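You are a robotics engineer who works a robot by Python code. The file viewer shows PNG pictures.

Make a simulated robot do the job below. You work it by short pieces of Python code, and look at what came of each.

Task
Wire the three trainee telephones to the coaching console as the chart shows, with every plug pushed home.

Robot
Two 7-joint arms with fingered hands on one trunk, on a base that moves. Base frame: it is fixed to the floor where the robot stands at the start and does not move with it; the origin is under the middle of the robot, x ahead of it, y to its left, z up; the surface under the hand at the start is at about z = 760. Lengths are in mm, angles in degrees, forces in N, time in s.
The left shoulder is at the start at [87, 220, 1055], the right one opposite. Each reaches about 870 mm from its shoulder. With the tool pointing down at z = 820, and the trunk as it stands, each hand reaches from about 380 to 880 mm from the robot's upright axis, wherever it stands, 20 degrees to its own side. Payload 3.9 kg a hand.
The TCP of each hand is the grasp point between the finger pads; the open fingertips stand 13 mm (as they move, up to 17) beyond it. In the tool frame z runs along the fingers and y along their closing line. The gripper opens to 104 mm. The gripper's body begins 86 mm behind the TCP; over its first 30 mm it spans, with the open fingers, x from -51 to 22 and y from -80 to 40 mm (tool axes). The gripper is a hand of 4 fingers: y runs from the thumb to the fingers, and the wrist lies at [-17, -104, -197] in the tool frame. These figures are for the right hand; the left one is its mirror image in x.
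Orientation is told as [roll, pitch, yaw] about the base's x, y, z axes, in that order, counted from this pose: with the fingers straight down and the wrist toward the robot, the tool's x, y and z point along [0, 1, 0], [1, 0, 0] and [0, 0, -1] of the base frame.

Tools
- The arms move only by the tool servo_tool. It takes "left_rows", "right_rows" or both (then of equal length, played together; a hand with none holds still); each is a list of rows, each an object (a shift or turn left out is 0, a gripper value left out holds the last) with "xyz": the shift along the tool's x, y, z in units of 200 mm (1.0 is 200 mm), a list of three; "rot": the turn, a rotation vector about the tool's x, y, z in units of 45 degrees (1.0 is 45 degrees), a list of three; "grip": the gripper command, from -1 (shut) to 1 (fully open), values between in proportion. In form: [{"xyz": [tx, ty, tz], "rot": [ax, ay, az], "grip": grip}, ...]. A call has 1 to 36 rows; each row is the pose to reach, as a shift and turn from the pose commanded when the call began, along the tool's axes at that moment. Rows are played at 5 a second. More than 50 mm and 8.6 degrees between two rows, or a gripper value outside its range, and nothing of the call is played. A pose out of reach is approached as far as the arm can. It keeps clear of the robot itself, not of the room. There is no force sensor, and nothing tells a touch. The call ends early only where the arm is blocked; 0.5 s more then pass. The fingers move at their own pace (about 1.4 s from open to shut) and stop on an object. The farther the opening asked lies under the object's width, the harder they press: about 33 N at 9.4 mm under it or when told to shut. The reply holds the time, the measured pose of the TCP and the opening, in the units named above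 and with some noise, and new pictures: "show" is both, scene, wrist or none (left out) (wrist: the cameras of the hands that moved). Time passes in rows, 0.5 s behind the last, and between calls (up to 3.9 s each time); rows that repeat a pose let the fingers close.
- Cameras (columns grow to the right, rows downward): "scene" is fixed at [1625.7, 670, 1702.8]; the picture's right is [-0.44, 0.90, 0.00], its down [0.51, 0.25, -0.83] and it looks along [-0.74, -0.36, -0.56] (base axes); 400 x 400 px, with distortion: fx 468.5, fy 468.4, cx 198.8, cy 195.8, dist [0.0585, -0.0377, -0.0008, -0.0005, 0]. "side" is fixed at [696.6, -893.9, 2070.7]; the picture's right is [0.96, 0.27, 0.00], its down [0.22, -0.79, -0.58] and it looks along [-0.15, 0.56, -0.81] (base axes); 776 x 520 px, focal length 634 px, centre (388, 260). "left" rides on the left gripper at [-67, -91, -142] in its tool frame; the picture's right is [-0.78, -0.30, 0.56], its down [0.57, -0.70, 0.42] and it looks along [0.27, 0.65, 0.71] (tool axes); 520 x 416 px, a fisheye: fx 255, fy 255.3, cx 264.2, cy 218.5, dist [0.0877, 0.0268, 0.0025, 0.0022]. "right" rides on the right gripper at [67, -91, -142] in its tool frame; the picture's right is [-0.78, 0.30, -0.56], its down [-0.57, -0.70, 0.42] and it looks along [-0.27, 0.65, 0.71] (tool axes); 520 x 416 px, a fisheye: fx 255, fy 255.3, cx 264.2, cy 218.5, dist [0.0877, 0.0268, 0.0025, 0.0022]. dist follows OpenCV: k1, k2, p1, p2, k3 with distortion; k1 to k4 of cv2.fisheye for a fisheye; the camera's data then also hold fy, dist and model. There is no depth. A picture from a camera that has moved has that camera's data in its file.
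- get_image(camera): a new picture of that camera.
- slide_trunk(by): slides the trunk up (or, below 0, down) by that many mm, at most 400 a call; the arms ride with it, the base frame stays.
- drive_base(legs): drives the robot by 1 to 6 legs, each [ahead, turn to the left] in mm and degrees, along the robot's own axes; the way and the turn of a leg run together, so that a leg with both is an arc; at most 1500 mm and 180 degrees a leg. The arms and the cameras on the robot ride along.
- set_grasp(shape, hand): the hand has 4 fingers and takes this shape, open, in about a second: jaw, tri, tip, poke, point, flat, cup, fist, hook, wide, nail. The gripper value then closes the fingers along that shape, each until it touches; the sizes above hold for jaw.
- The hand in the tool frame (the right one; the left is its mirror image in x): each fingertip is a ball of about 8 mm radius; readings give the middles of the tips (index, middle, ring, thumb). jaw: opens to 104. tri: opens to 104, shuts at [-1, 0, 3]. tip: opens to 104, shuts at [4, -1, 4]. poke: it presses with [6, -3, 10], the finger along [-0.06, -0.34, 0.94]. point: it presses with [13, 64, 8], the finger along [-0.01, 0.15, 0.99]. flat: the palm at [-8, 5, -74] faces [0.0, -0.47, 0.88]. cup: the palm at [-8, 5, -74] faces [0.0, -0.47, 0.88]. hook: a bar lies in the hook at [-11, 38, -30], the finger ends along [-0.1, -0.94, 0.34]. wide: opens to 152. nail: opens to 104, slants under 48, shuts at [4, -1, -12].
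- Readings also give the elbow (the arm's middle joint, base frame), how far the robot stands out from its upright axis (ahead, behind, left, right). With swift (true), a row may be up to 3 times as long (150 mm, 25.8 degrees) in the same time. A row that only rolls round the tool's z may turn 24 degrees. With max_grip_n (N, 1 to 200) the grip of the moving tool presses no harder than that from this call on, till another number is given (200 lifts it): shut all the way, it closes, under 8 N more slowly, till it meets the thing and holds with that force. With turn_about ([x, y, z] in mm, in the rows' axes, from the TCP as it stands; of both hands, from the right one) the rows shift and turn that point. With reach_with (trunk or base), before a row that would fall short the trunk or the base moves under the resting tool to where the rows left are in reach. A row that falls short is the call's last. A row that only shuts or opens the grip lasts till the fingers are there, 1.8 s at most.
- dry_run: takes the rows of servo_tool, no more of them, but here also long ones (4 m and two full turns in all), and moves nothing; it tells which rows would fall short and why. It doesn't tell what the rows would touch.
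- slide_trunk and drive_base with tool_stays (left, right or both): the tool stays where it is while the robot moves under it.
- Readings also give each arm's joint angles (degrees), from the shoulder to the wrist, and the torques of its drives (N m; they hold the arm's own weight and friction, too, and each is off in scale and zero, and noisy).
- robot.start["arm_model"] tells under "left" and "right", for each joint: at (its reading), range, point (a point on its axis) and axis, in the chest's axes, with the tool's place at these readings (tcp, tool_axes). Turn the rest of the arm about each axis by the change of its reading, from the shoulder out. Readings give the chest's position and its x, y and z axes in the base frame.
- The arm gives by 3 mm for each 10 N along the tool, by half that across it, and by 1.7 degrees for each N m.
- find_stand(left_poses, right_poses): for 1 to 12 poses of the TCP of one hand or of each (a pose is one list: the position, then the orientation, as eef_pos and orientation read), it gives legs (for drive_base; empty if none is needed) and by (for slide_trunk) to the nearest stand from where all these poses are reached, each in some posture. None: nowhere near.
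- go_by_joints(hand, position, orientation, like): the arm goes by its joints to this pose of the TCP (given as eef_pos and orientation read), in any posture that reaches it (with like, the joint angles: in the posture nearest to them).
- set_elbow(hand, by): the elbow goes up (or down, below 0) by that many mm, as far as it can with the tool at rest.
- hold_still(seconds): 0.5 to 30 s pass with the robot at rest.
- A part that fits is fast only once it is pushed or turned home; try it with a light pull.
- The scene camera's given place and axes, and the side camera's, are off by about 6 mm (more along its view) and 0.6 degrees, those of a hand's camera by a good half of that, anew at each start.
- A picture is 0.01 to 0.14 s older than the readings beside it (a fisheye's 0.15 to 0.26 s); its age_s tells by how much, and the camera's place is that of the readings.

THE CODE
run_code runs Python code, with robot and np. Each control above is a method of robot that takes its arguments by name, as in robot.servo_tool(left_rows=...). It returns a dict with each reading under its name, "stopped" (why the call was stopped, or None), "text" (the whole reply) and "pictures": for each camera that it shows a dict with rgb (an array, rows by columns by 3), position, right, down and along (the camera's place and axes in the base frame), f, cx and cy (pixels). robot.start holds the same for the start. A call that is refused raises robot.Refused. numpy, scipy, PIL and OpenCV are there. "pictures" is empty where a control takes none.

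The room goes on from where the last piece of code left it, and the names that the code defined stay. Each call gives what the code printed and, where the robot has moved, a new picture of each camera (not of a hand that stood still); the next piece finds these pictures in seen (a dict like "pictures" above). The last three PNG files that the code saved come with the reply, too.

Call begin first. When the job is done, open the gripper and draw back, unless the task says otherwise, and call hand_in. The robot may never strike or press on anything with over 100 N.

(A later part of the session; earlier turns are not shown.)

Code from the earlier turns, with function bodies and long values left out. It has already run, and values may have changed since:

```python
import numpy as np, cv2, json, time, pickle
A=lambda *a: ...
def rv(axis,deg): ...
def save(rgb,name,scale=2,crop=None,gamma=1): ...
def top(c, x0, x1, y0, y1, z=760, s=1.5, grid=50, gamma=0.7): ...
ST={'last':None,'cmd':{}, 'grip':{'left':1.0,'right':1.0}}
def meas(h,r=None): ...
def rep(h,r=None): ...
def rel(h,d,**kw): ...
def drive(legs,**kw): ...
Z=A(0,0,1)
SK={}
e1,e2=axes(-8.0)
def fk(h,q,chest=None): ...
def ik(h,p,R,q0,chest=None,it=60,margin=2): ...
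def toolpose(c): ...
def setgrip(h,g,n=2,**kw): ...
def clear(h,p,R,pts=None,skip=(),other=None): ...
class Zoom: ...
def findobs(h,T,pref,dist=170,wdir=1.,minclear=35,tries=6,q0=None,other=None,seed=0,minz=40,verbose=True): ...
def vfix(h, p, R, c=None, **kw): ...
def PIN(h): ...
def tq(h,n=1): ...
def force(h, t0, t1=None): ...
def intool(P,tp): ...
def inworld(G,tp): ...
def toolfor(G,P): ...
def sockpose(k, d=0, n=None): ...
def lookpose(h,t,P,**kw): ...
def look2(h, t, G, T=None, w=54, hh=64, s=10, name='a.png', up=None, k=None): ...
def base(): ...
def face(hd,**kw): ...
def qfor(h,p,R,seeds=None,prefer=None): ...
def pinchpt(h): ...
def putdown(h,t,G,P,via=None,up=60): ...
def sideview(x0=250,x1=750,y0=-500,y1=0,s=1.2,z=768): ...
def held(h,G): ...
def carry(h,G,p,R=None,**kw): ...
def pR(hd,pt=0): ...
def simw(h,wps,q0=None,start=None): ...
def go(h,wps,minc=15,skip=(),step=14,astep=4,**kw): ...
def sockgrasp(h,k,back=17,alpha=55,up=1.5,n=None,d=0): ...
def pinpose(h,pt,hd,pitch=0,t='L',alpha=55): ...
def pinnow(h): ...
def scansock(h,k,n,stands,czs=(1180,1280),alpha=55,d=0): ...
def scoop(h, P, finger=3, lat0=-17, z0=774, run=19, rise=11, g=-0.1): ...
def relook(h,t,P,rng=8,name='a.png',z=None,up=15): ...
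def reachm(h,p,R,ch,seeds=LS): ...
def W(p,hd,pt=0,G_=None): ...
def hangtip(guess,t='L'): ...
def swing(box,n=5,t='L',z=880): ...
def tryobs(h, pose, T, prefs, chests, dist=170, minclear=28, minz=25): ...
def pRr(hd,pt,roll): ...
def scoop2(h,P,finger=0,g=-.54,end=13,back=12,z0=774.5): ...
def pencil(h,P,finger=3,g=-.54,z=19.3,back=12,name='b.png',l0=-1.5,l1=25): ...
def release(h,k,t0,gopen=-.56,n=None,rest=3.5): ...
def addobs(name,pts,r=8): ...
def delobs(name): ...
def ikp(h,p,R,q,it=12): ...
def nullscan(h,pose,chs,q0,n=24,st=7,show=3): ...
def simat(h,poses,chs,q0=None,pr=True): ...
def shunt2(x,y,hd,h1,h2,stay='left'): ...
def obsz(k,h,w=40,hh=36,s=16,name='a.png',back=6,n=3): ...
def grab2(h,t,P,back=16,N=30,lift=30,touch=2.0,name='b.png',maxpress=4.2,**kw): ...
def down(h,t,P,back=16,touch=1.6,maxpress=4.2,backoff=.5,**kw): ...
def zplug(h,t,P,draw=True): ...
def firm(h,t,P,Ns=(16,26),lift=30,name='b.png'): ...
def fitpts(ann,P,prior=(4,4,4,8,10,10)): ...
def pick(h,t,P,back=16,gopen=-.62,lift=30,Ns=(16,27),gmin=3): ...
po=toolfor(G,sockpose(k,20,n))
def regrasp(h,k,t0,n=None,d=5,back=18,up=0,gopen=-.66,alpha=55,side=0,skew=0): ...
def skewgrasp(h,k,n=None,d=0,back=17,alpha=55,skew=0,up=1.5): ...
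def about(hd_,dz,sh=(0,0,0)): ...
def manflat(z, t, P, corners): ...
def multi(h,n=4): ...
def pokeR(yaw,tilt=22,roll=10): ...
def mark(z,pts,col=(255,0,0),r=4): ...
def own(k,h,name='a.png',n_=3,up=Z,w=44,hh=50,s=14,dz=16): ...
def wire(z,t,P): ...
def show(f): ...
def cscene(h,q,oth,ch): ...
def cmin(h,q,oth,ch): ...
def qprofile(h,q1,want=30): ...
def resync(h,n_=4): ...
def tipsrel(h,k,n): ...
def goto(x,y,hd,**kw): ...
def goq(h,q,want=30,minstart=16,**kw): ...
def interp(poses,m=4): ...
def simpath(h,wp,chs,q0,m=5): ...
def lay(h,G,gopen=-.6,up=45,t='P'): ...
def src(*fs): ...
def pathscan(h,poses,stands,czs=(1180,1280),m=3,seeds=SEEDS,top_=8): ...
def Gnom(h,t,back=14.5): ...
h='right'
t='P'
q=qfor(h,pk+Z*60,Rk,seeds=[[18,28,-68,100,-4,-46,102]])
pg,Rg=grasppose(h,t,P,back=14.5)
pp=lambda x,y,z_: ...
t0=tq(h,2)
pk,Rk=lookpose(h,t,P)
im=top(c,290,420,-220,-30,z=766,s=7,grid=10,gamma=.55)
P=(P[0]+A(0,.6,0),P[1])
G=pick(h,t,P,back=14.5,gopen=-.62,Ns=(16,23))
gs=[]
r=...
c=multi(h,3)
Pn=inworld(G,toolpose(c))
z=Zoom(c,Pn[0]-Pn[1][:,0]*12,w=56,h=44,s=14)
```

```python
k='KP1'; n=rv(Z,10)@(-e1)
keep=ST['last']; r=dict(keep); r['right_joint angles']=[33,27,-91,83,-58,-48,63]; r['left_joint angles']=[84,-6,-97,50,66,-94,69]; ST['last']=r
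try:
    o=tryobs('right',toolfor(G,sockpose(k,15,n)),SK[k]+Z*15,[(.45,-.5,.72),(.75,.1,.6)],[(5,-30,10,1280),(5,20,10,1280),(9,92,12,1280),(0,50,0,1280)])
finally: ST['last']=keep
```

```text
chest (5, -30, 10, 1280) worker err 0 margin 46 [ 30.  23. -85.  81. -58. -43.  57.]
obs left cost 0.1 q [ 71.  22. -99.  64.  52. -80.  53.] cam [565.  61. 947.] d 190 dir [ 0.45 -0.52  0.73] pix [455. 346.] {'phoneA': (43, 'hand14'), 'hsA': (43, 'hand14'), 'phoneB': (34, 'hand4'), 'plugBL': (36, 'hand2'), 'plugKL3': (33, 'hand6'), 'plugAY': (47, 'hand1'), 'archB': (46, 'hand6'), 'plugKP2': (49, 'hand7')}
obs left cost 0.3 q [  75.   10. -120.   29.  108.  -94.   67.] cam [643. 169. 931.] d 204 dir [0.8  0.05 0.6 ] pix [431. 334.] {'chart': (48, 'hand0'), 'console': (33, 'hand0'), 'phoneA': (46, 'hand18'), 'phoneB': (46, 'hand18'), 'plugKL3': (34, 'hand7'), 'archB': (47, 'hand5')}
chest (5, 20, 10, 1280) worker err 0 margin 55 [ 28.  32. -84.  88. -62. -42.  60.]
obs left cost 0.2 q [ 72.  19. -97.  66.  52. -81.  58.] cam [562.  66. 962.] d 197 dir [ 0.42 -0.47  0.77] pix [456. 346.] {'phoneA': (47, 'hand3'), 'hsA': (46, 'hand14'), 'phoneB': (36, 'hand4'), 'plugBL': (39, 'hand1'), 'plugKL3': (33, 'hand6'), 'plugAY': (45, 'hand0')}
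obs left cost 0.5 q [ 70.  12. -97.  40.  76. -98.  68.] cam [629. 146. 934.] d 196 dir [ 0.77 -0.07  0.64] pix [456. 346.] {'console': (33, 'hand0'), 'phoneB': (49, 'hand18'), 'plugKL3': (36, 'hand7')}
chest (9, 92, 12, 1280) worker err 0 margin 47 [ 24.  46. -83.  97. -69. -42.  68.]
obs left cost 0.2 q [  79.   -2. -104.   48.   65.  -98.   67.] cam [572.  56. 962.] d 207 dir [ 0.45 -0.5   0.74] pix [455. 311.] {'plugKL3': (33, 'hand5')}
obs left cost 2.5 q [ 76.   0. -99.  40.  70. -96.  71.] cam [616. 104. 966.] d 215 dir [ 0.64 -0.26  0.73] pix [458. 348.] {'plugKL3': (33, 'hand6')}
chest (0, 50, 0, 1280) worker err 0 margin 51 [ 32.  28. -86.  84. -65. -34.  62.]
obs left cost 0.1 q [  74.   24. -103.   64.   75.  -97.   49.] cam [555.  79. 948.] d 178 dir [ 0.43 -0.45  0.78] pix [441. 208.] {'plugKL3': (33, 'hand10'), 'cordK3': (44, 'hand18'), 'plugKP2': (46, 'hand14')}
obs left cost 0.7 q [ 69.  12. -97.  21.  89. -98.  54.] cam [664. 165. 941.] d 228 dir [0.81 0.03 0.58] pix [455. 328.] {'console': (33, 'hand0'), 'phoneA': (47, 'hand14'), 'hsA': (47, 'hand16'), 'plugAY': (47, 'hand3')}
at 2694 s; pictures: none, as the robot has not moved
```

```python
Pup=sockpose(k,100,n); T0=meas(h)
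mid=interp([(A(345,-70,900),pR(82,0)),(A(420,70,960),Pup[1])],4)
wps=[toolfor(G,m_) for m_ in mid]
for chs in [(-113,-53,-20,1280),(-113,-53,10,1280),(-55,-43,10,1280),(5,-32,10,1280)]: simat(h,wps+[toolfor(G,Pup)],chs)
go(h,wps[:3],step=18)
```

```text
(-113, -53, -20, 1280) [(0, 32, 420), (0, 37, 370), (0, 42, 320), (0, 39, 276), (0, 35, 240), (0, 6, 133)] [ 60. -16. -91.  38. -63. -14.  80.]
(-113, -53, 10, 1280) [(0, 14, 420), (0, 18, 370), (0, 23, 320), (0, 28, 276), (0, 32, 240), (0, 45, 133)] [ 41.  22. -75.  79. -40. -34.  45.]
(-55, -43, 10, 1280) [(0, 7, 420), (0, 12, 370), (0, 16, 320), (0, 21, 276), (0, 24, 240), (0, 46, 133)] [ 32.  24. -74.  89. -42. -39.  37.]
(5, -32, 10, 1280) [(0, 3, 420), (0, 7, 370), (0, 11, 320), (0, 15, 276), (0, 18, 240), (0, 46, 133)] [ 22.  24. -73.  98. -47. -43.  31.]
sim right err 0 margin 33 [ 45.  20. -85. 100. -17. -51.  76.] {'cordK3': (31, 'hand0')}
right t 2699.3 pos [384.6 -11.9 945.6] rpy [ -1.7 -26.4  22.9] gap 5.8 err [-0.12 -0.73  0.57] [ 0.02 -0.07  0.01] 
   q [ 42.   19.  -82.4 100.5 -17.3 -50.6  72.8] elbow [  57.  -395.5 1080.2] stopped None
at 2699 s; pictures: scene, right, side
```

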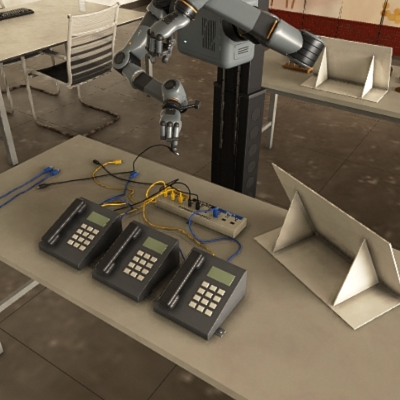

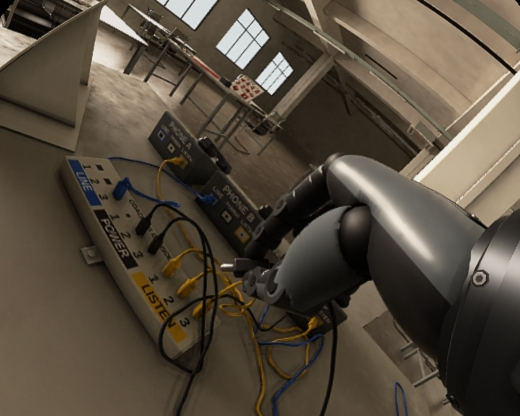

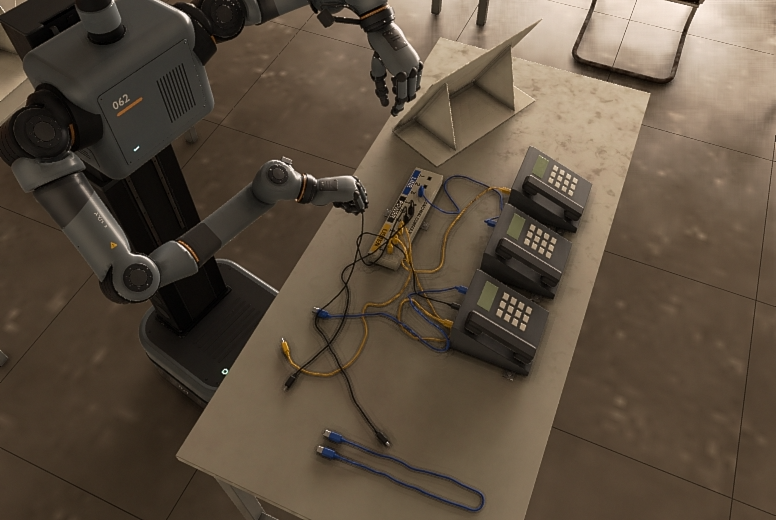

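```python
go(h,wps[3:],step=14)
face(10,tool_stays='right')
drive([[120,0]],tool_stays='right')
print(base()); rep(h); print(clear('left',*meas('left'))['chart'])
```

```text
sim right err 0 margin 35 [ 63.  12. -95.  87. -30. -30.  48.] {}
right t 2703.3 pos [415.9  69.8 977.3] rpy [-53.3 -15.9  83.6] gap 5.5 err [ 0.38 -0.24 -1.02] [-0.08  0.1  -0.03] 
   q [ 64.5  12.6 -95.9  86.8 -29.7 -30.5  50.6] elbow [ 134.2 -362.1 1158.7] stopped None
base [-113.9, -50.1, 10.2] None
base [6.0, -30.6, 10.1] None
[  6.  -30.6  10.1]
right t 2711.5 pos [412.5  70.8 978.2] rpy [-53.4 -15.8  84.1] gap 5.3 err [0. 0. 0.] [0. 0. 0.] 
   q [ 46.5  49.4 -99.8 127.1 -41.8 -64.2  49.5] elbow [ 337.1 -371.5 1152.9] stopped None
(76, 'hand5')
at 2711 s; pictures: scene, right, left, side
```

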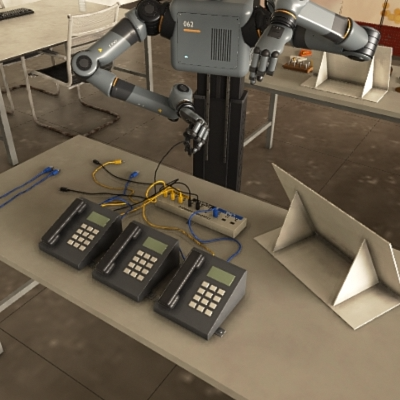

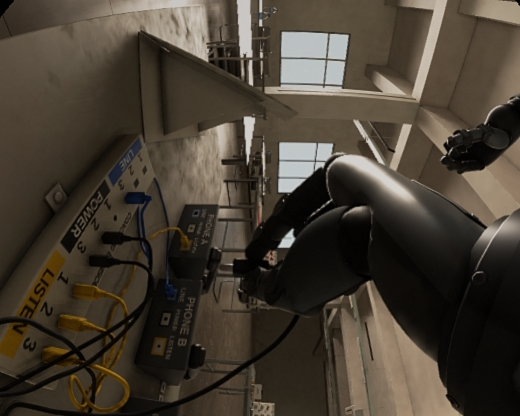

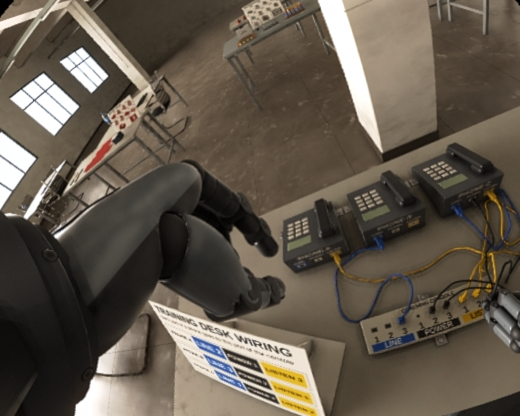

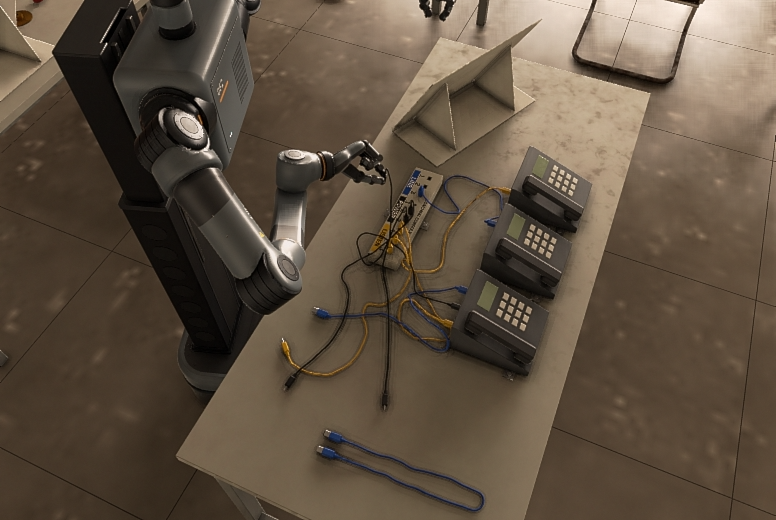

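```python
go(h,[toolfor(G,sockpose(k,130,n)),toolfor(G,sockpose(k,45,n))],step=14,minc=8)
q=findobs('left',SK[k]+Z*15,(.55,-.45,.68),dist=165,minclear=28,minz=25,q0=[71,22,-99,64,52,-80,53],other=(*toolfor(G,sockpose(k,10,n)),fk(h,A(ST['last'][h+'_joint angles']))[2]),wdir=1.3)
qobs=q
```

```text
sim right err 0 margin 22 [ 37.  26. -90.  88. -50. -48.  57.] {'plugKL3': (-2, 'hand1'), 'archB': (4, 'hand0'), 'plugKP3': (15, 'hand6'), 'cordK': (20, 'hand5'), 'cordK3': (-2, 'hand5'), 'plugKP2': (-3, 'hand5')}
every row is in reach
right fingertips at the last pose, as now bent (base frame): [[474.0, 170.0, 853.0], [434.0, 150.0, 898.0], [439.0, 142.0, 917.0], [475.0, 147.0, 852.0]]
Traceback (most recent call last):
  File "code429", line 1, in <module>
    go(h,[toolfor(G,sockpose(k,130,n)),toolfor(G,sockpose(k,45,n))],step=14,minc=8)
    ~~^^^^^^^^^^^^^^^^^^^^^^^^^^^^^^^^^^^^^^^^^^^^^^^^^^^^^^^^^^^^^^^^^^^^^^^^^^^^^
  File "code113", line 13, in go
    if bad or 'every row is in reach' not in r['text']: print(r['text'][:600]); raise RuntimeError('not played %s'%bad)
                                                                                ^^^^^^^^^^^^^^^^^^^^^^^^^^^^^^^^^^^^^^^
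RuntimeError: not played {'plugKL3': (-2, 'hand1'), 'archB': (4, 'hand0'), 'cordK3': (-2, 'hand5'), 'plugKP2': (-3, 'hand5')}
at 2711 s; pictures: scene, side
```

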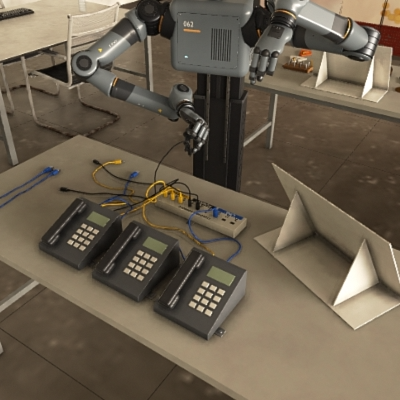

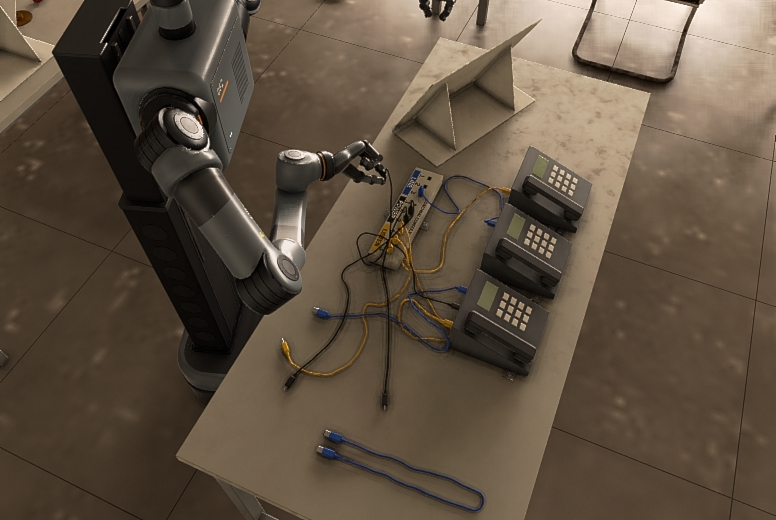

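```python
go(h,[toolfor(G,sockpose(k,130,n)),toolfor(G,sockpose(k,85,n))],step=14,minc=8)
qh,_,_,pts_=ik(h,*toolfor(G,sockpose(k,10,n)),A(ST['last'][h+'_joint angles']))
qobs=findobs('left',SK[k]+Z*15,(.55,-.45,.68),dist=165,minclear=28,minz=25,q0=[71,22,-99,64,52,-80,53],other=(*toolfor(G,sockpose(k,10,n)),pts_),wdir=1.3)
po,Ro,_=fk('left',qobs)[:3]; print(po,clear('left',po,Ro))
qup=qfor('left',po+Z*130,Ro,seeds=[qobs]); print(qup)
```

```text
sim right err 0 margin 22 [ 40.  29. -90.  96. -44. -51.  51.] {'plugKL3': (29, 'hand0'), 'archB': (26, 'hand0'), 'plugKP3': (29, 'hand5'), 'cordK': (26, 'hand6'), 'cordK3': (0, 'hand5'), 'plugKP2': (26, 'hand5')}
every row is in reach
right fingertips at the last pose, as now bent (base frame): [[474.0, 170.0, 893.0], [434.0, 150.0, 938.0], [439.0, 142.0, 957.0], [475.0, 147.0, 892.0]]
Traceback (most recent call last):
  File "code430", line 1, in <module>
    go(h,[toolfor(G,sockpose(k,130,n)),toolfor(G,sockpose(k,85,n))],step=14,minc=8)
    ~~^^^^^^^^^^^^^^^^^^^^^^^^^^^^^^^^^^^^^^^^^^^^^^^^^^^^^^^^^^^^^^^^^^^^^^^^^^^^^
  File "code113", line 13, in go
    if bad or 'every row is in reach' not in r['text']: print(r['text'][:600]); raise RuntimeError('not played %s'%bad)
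                                                                                ^^^^^^^^^^^^^^^^^^^^^^^^^^^^^^^^^^^^^^^
RuntimeError: not played {'cordK3': (0, 'hand5')}
at 2711 s; pictures: scene, side
```

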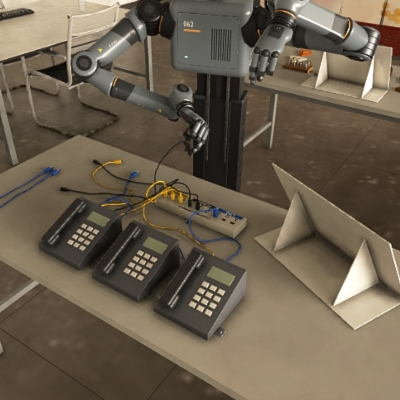

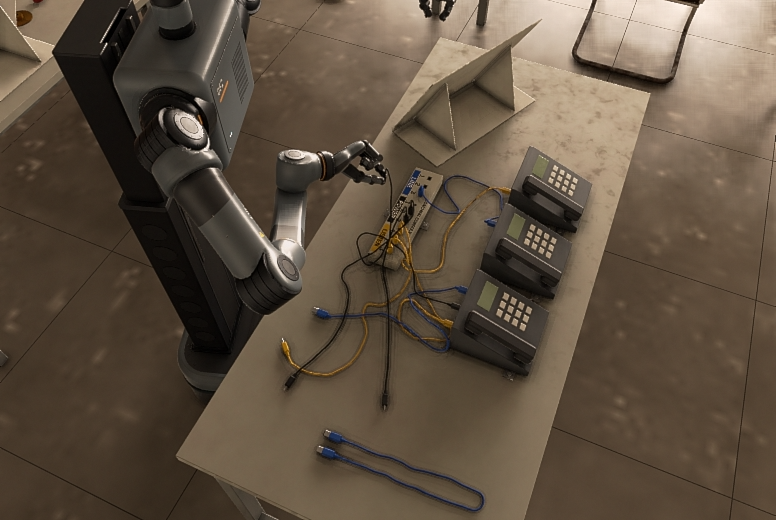

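```python
delobs('cordK3'); addobs('cordK3',[SK['KP2']+Z*40,SK['KP2']+Z*66,SK['KP2']-e2*50+Z*72,SK['KP2']-e2*110+Z*65-e1*10,SK['KP2']-e2*110+Z*40,SK['KP2']-e2*40+Z*50+e1*8],r=6)
go(h,[toolfor(G,sockpose(k,130,n)),toolfor(G,sockpose(k,85,n))],step=14,minc=8)
qh,_,_,pts_=ik(h,*toolfor(G,sockpose(k,10,n)),A(ST['last'][h+'_joint angles']))
qobs=findobs('left',SK[k]+Z*15,(.55,-.45,.68),dist=165,minclear=28,minz=25,q0=[71,22,-99,64,52,-80,53],other=(*toolfor(G,sockpose(k,10,n)),pts_),wdir=1.3)
po,Ro,_=fk('left',qobs)[:3]; print(po,clear('left',po,Ro))
qup=qfor('left',po+Z*130,Ro,seeds=[qobs]); print(qup)
```

```text
sim right err 0 margin 22 [ 40.  29. -90.  96. -44. -51.  51.] {'plugKL3': (29, 'hand0'), 'archB': (26, 'hand0'), 'plugKP3': (29, 'hand5'), 'cordK': (26, 'hand6'), 'plugKP2': (26, 'hand5'), 'cordK3': (14, 'hand5')}
right t 2714.4 pos [472.2 159.6 896.9] rpy [-53.5 -15.8  83.5] gap 5.4 err [-1.97  0.68 -0.72] [-0.2  -0.08 -0.19] 
   q [ 47.1  29.3 -96.9  96.3 -40.8 -55.5  56.5] elbow [ 345.8 -282.  1108.2] stopped None
obs left cost 0.3 q [ 71.  22. -99.  63.  52. -79.  54.] cam [565.  63. 951.] d 192 dir [ 0.45 -0.5   0.74] pix [456. 346.] {'phoneA': (46, 'hand14'), 'hsA': (44, 'hand14'), 'phoneB': (35, 'hand4'), 'plugBL': (39, 'hand2'), 'plugKL3': (33, 'hand6'), 'plugAY': (46, 'hand1'), 'archB': (48, 'hand6')}
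[592.68 219.73 855.21] {'chart': (137, 'hand5'), 'console': (56, 'hand5'), 'phoneA': (46, 'hand14'), 'hsA': (44, 'hand14'), 'phoneB': (35, 'hand4'), 'hsB': (57, 'hand14'), 'phoneC': (96, 'hand18'), 'hsC': (168, 'hand19'), 'plugKY2': (67, 'hand18'), 'plugCY': (185, 'hand19'), 'plugKY1': (67, 'hand18'), 'plugBL': (39, 'hand2'), 'plugKL3': (33, 'hand6'), 'plugAY': (46, 'hand1'), 'plugCL': (116, 'hand18'), 'plugKY3': (67, 'hand18'), 'arch': (89, 'hand18'), 'plugCP': (139, 'hand18'), 'archB': (48, 'hand6'), 'plugKP3': (61, 'hand8'), 'cordK': (83, 'hand18'), 'plugKP2': (50, 'hand7'), 'cordK3': (97, 'hand18'), 'table': (86, 'hand2'), 'other': (84, 'hand7/hand0')}
qfor [  89.   33. -103.   82.   67.  -84.   55.] margin 31
[  89.03   33.32 -103.26   82.38   67.21  -84.49   55.45]
at 2714 s; pictures: scene, right, side
```

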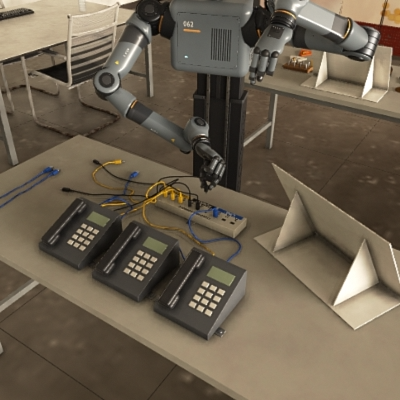

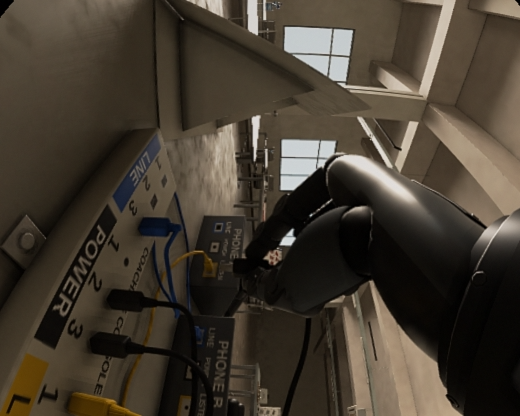

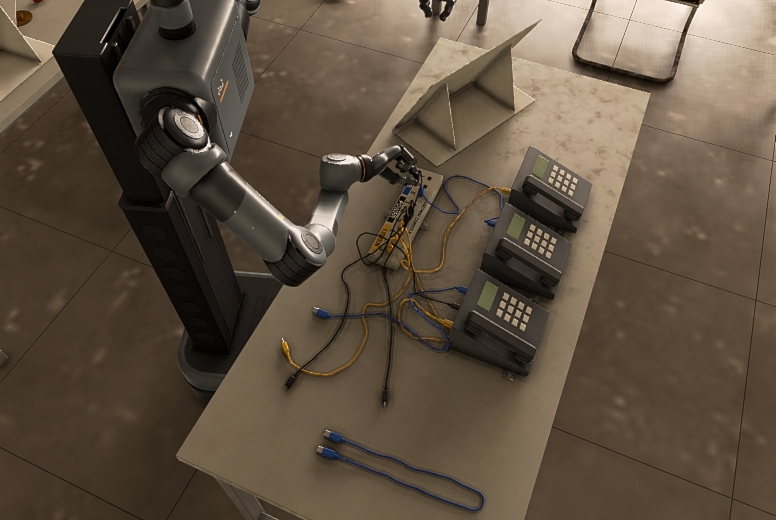

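```python
goq('left',qup)
go('left',[(po+Z*50,Ro),(po,Ro)],minc=22)
out=look2(h,t,G,T=SK[k]+Z*50,w=100,hh=130,s=6,up=Z); zo,zw,P,tp=out
print(P[0]-SK[k])
```

```text
goq guard start 66 goal 75 worst 28 z 1268/985 min 982
goq vias 0 clear 30
left t 2719.8 pos [593.  218.5 988.8] rpy [40.2 21.5 12.7] gap 16.5 err [ 0.38 -1.33  1.57] [ 0.16  0.37 -0.06] 
   q [  87.6   33.4 -100.8   81.9   65.9  -86.3   54.2] elbow [ 323.1  307.6 1300.5] stopped None
left clear {}
sim left err 0 margin 31 [  75.   22. -105.   64.   58.  -76.   56.] {'plugKL3': (33, 'hand5')}
left t 2722.2 pos [593.1 219.6 855.6] rpy [40.2 21.5 12.7] gap 16.5 err [ 0.42 -0.13  0.39] [ 0.15  0.38 -0.06] 
   q [  76.5   21.7 -106.7   65.    60.3  -76.2   56.1] elbow [ 324.2  270.4 1220.5] stopped None
loc right ['KL1', 'KL2', 'KP1', 'AL', 'AP'] shift [-0.36  0.35  0.54] [0.01 0.01 0.01] rms 0.04
loc left ['KL1', 'KL2', 'KP1', 'BP'] shift [-0.06 -0.75  0.69] [-0.04 -0.02  0.01] rms 0.05
pred left {'tip': [294.0, 265.0], 'base': [293.0, 206.0], 'rear': [293.0, 33.0], 'boot': [293.0, -49.0]}
pred right {'tip': [308.0, 240.0], 'base': [308.0, 177.0], 'rear': [308.0, 9.0], 'boot': [308.0, -63.0]}
[ 0.05 -1.38 85.33]
at 2723 s; pictures: scene, left, side, a.png
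```

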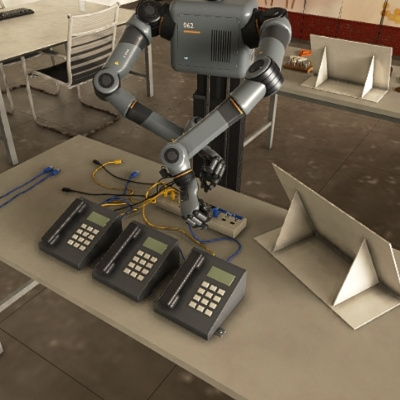

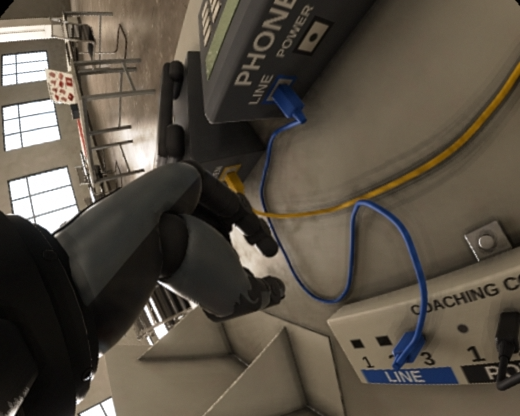

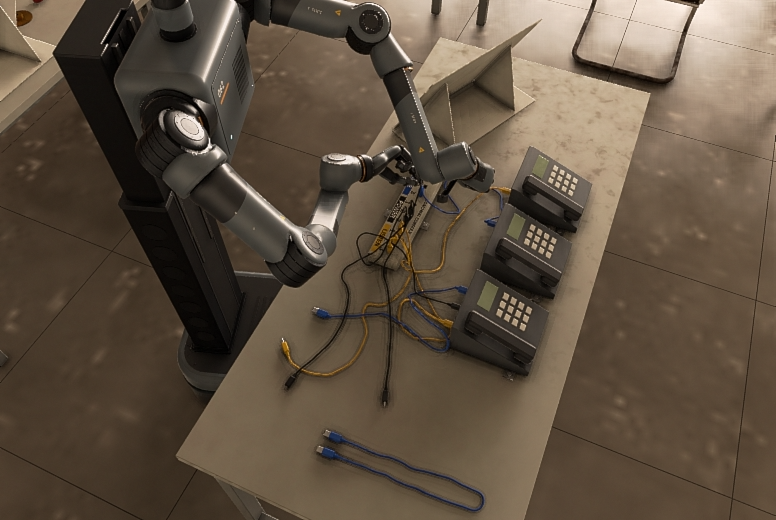

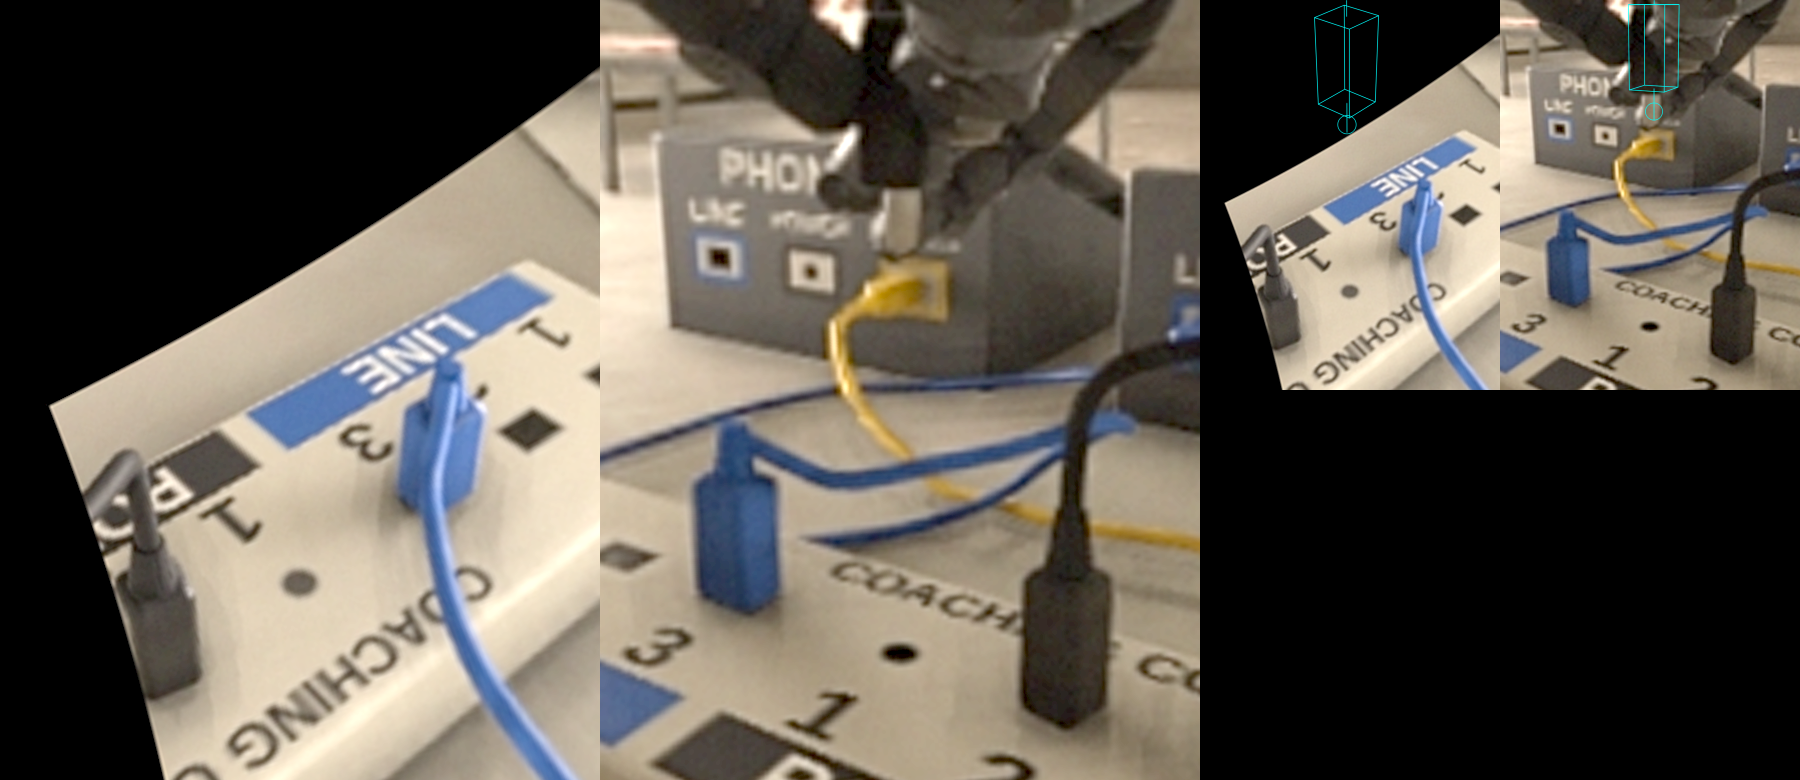

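```python
t0=tq(h,2)
vfix(h,*toolfor(G,sockpose(k,50,n)),step=8); print(force(h,t0))
vfix(h,*toolfor(G,sockpose(k,26,n)),step=5); print(force(h,t0))
out=look2(h,t,G,T=SK[k]+Z*24,w=56,hh=66,s=12,up=Z); zo,zw,P,tp=out
print(P[0]-SK[k],zo.px(SK[k]),zw.px(SK[k]))
```

```text
vfix d [ -0.13   1.32 -35.31] [ 0.08 -0.04  0.23]
[ 0.52  0.64 -0.16]
vfix d [ -0.85  -0.56 -24.59] [-0.35 -0.23 -0.2 ]
[-0.76 -0.49  0.78]
loc right ['BP'] shift [ 0.14 -0.67  0.56] [-0.08  0.04 -0.04] rms 0.01
loc left ['KL1', 'KL2', 'KP1', 'BP'] shift [ 0.01 -0.84  0.61] [-0.06 -0.03  0.02] rms 0.12
pred left {'tip': [347.0, 470.0], 'base': [347.0, 388.0], 'rear': [349.0, 154.0], 'boot': [350.0, 45.0]}
pred right {'tip': [347.0, 485.0], 'base': [347.0, 368.0], 'rear': [347.0, 66.0], 'boot': [347.0, -58.0]}
[ 1.56 -0.29 26.16] [335.5  578.28] [335.5  674.61]
at 2729 s; pictures: scene, right, side
```

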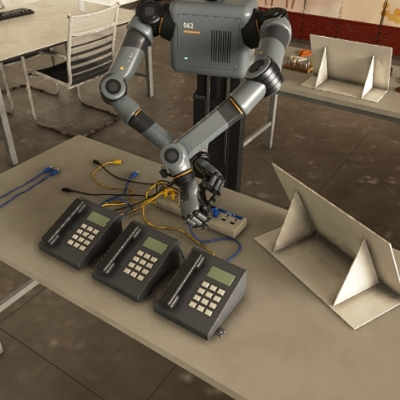

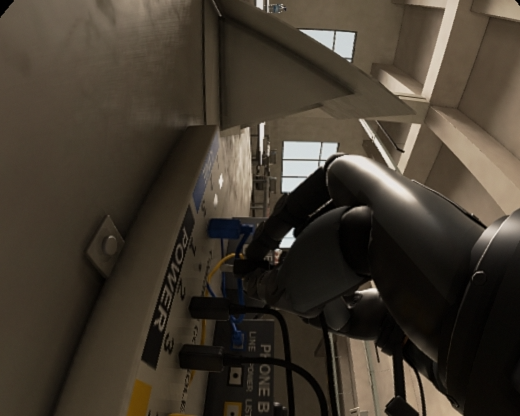

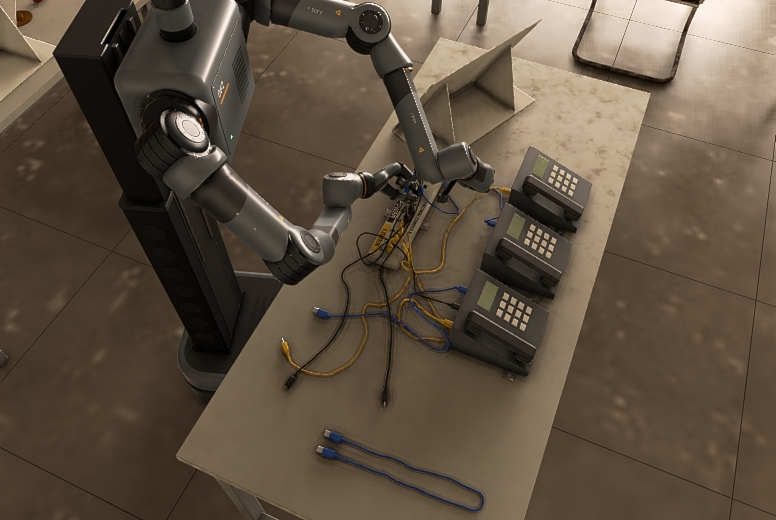

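```python
out=look2(h,t,G,T=SK[k]+Z*24,w=54,hh=66,s=12,up=Z); zo,zw,P,tp=out
print(P[0]-SK[k],zo.px(SK[k]),zw.px(SK[k]),zo.ex,zw.ex)
```

```text
loc right ['BP'] shift [ 0.14 -0.63  0.64] [-0.08  0.05 -0.04] rms 0.01
loc left ['KL1', 'KL2', 'KP1', 'BP'] shift [ 0.02 -0.82  0.61] [-0.06 -0.03  0.02] rms 0.13
pred left {'tip': [334.0, 469.0], 'base': [335.0, 388.0], 'rear': [336.0, 153.0], 'boot': [337.0, 44.0]}
pred right {'tip': [335.0, 484.0], 'base': [335.0, 366.0], 'rear': [335.0, 64.0], 'boot': [335.0, -60.0]}
[ 1.57 -0.35 26.29] [323.5  578.28] [323.5  674.57] [ 0.74  0.67 -0.  ] [ 0.43 -0.9   0.  ]
at 2730 s; pictures: scene, side, a.png
```

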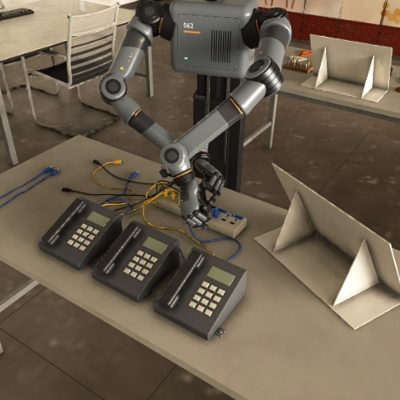

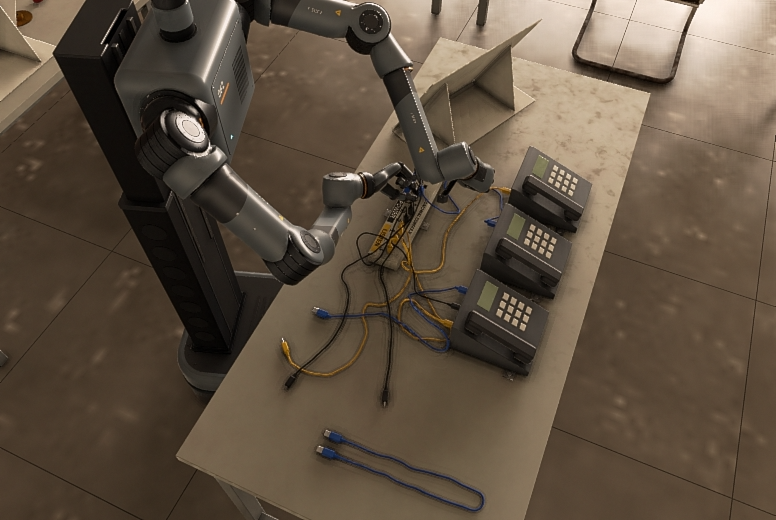

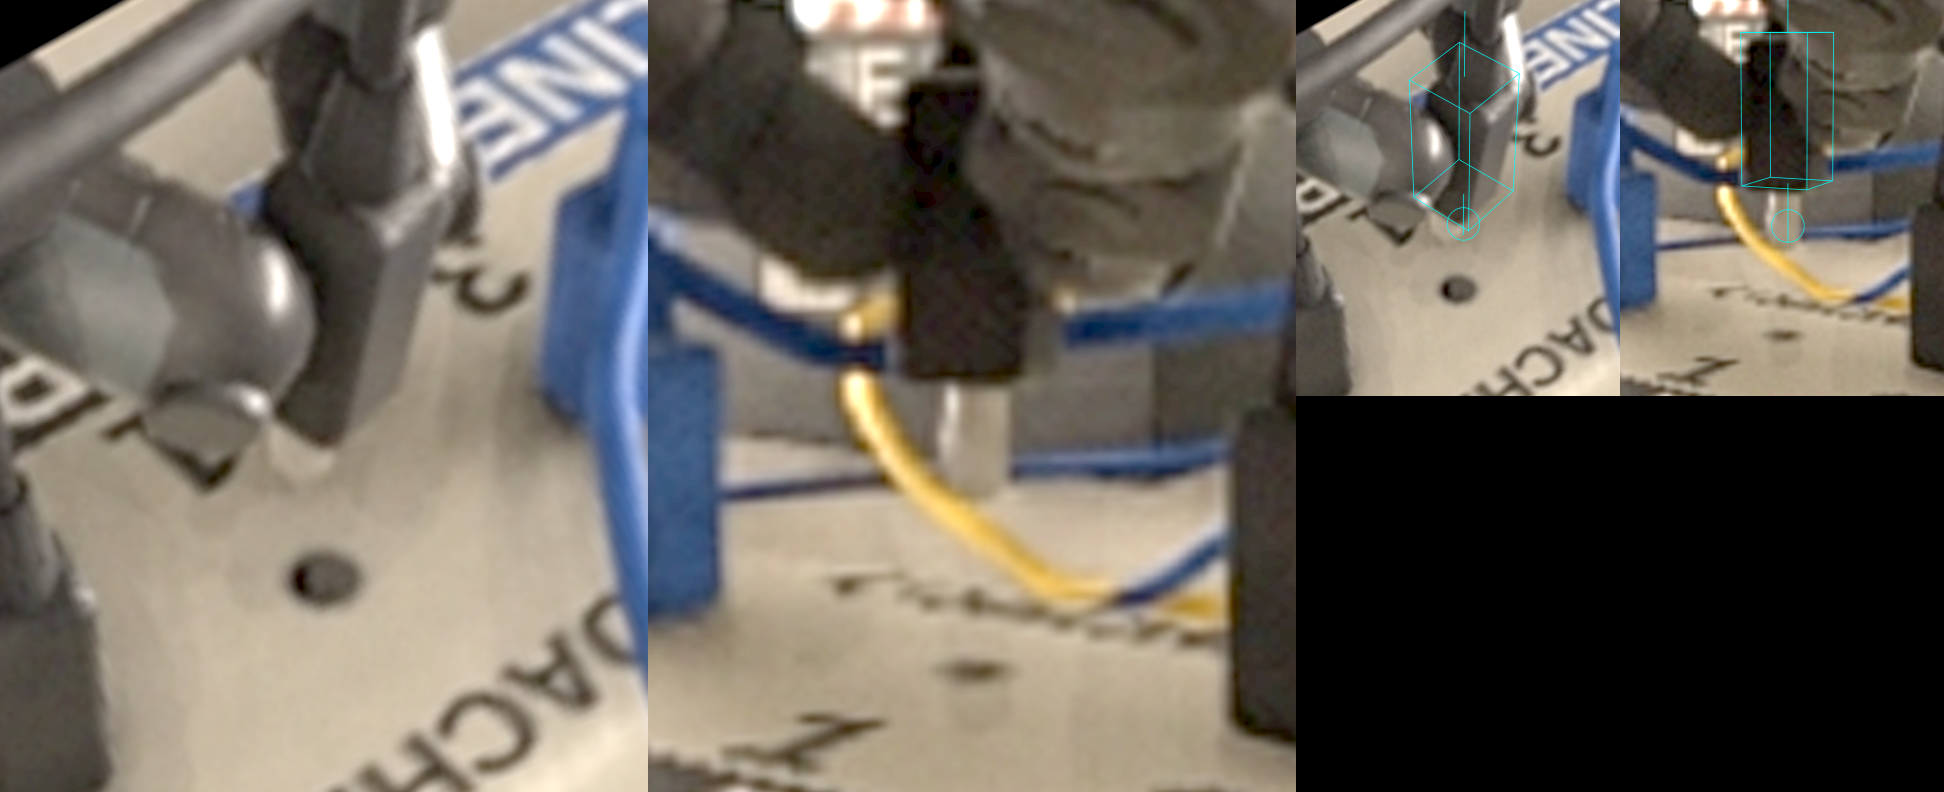

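```python
ann=[(zo,(10,0,0),297,455),(zo,(0,5.2,-5.2),330,445),(zo,(-25,5.2,-5.2),383,240),(zo,(0,-5.2,-5.4),398,392),(zo,(-25,-5.2,-5.4),440,190),(zo,(-25,5.4,5.2),272,190),(zo,(-35,0,0),376,55),
(zw,(0,0,0),327,380),(zw,(10,0,0),325,497),(zw,(0,-5.2,5.6),257,378),(zw,(-25,-5.2,5.6),260,80)]
P2=fitpts(ann,P); print(P2[0]-SK[k],P2[1], 'tip',P2[0]+P2[1][:,0]*10-SK[k])
save(np.hstack([wire(zo,t,P2),wire(zw,t,P2)]),'a.png',scale=1)
G2=intool(P2,tp)
for d_ in (20,10,0): print(d_,{a:v for a,v in clear(h,*toolfor(G2,sockpose(k,d_,n))).items() if v[0]<25})
```

```text
fit dx [ 1.01  0.49  2.07 -6.72 -8.77  1.66] res mm [-0.1  0.6 -0.   1.1 -0.3  0.4  0.1 -0.7  1.2 -1.7 -1.  -0.9  0.3  1.5  0.3  0.2  0.3  0.5 -0.6  0.1 -0.2 -0.7]
[-0.48 -0.92 25.28] [[-0.15  0.16 -0.98]
 [-0.04 -0.99 -0.15]
 [-0.99  0.02  0.15]] tip [-1.98 -1.37 15.4 ]
20 {'console': (23, 'hand5'), 'plugKL3': (-3, 'hand1'), 'archB': (8, 'hand2'), 'plugKP3': (16, 'hand6'), 'plugKP2': (-3, 'hand5'), 'cordK3': (2, 'hand5'), 'table': (24, 'hand18')}
10 {'console': (13, 'hand5'), 'plugKL3': (-3, 'hand1'), 'archB': (12, 'hand9'), 'plugKP3': (16, 'hand6'), 'plugKP2': (-3, 'hand5'), 'cordK3': (8, 'hand5'), 'table': (14, 'hand18')}
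0 {'console': (3, 'hand5'), 'plugKL3': (-3, 'hand1'), 'archB': (13, 'hand9'), 'plugKP3': (16, 'hand6'), 'plugKP2': (-3, 'hand5'), 'cordK3': (14, 'hand5'), 'table': (4, 'hand18')}
at 2730 s; pictures: a.png
```

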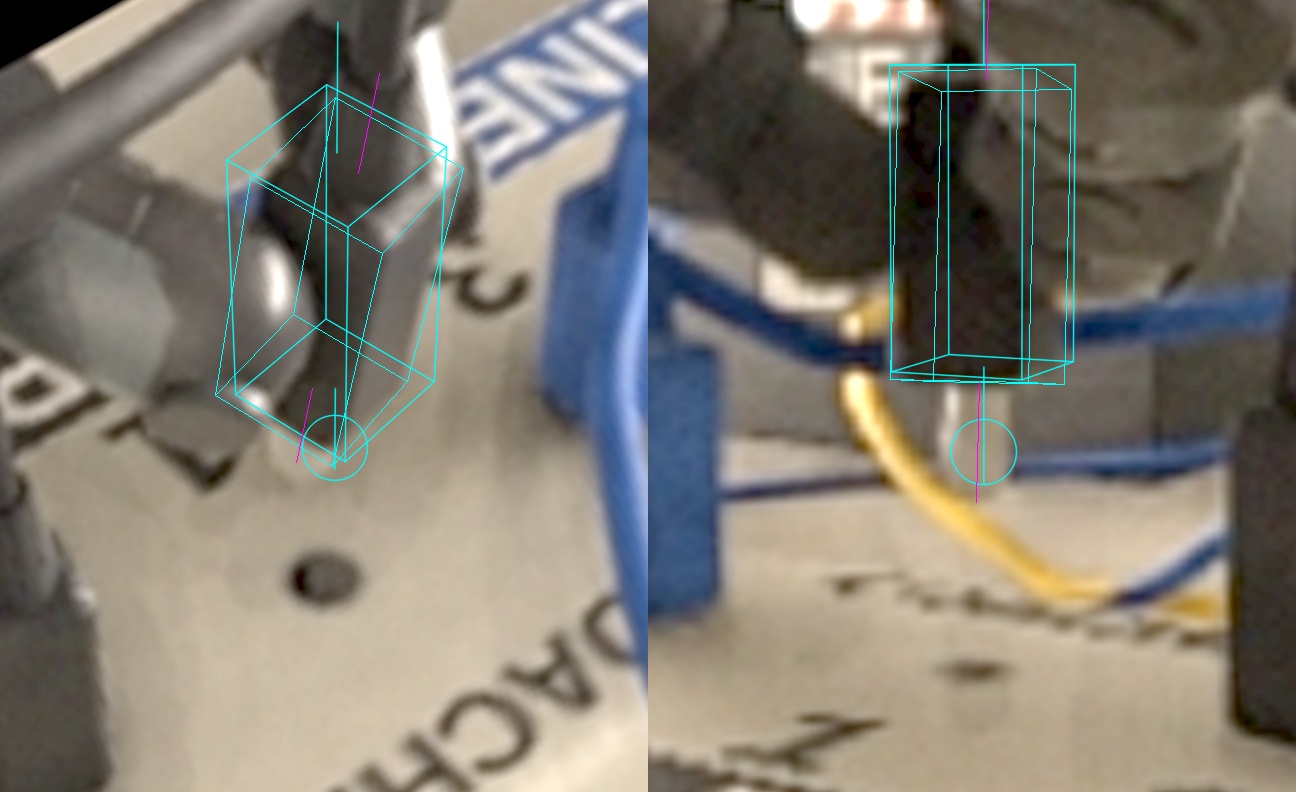

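```python
G=G2; n=rv(Z,15)@(-e1)
def tiltpose(k,d,n,deg):
    p_,R_=sockpose(k,d,n); R2=rv(R_[:,1],deg)@R_; tip=p_+R_[:,0]*10
    return tip-R2[:,0]*10,R2
for dg in (0,-2,2): print(dg,{a:v for a,v in clear(h,*toolfor(G,tiltpose(k,0,n,dg))).items() if v[0]<25})
vfix(h,*toolfor(G,tiltpose(k,22,n,-2)),step=3,astep=2); print(force(h,t0))
vfix(h,*toolfor(G,tiltpose(k,14.5,n,-2)),step=3,astep=2); print(force(h,t0))
out=look2(h,t,G,T=SK[k]+Z*16,w=50,hh=60,s=13,up=Z); zo,zw,P,tp=out
print(P[0]-SK[k],zo.px(SK[k]),zw.px(SK[k]))
```

```text
0 {'console': (3, 'hand5'), 'plugKL3': (-1, 'hand1'), 'archB': (16, 'hand9'), 'plugKP3': (15, 'hand6'), 'plugKP2': (-3, 'hand5'), 'cordK3': (13, 'hand5'), 'table': (4, 'hand18')}
-2 {'console': (3, 'hand5'), 'plugKL3': (-2, 'hand1'), 'archB': (14, 'hand9'), 'plugKP3': (15, 'hand6'), 'plugKP2': (-3, 'hand5'), 'cordK3': (13, 'hand5'), 'table': (10, 'hand18')}
2 {'console': (2, 'hand5'), 'plugKL3': (0, 'hand1'), 'archB': (18, 'hand9'), 'plugKP3': (14, 'hand6'), 'plugKP2': (-3, 'hand5'), 'cordK3': (13, 'hand5'), 'table': (-2, 'hand18')}
vfix d [-1.38  0.27 -3.69] [ 2.15 -6.65 -1.96]
[ 1.15  2.09 -0.4 ]
vfix d [ 0.61  0.21 -7.78] [-0.03  0.09 -0.09]
[1.48 2.57 0.03]
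loc right ['AP'] shift [ 0.29 -0.5   0.05] [-0.09  0.   -0.01] rms 0.01
loc left ['KL1', 'KL2', 'KP1', 'BP'] shift [-0.04 -0.76  0.66] [-0.04 -0.02  0.02] rms 0.12
pred left {'tip': [324.0, 483.0], 'base': [328.0, 402.0], 'rear': [337.0, 168.0], 'boot': [342.0, 60.0]}
pred right {'tip': [317.0, 544.0], 'base': [318.0, 414.0], 'rear': [321.0, 90.0], 'boot': [322.0, -39.0]}
[-0.11  0.5  14.1 ] [324.5  521.17] [324.5  597.26]
at 2734 s; pictures: scene, right, side, a.png
```

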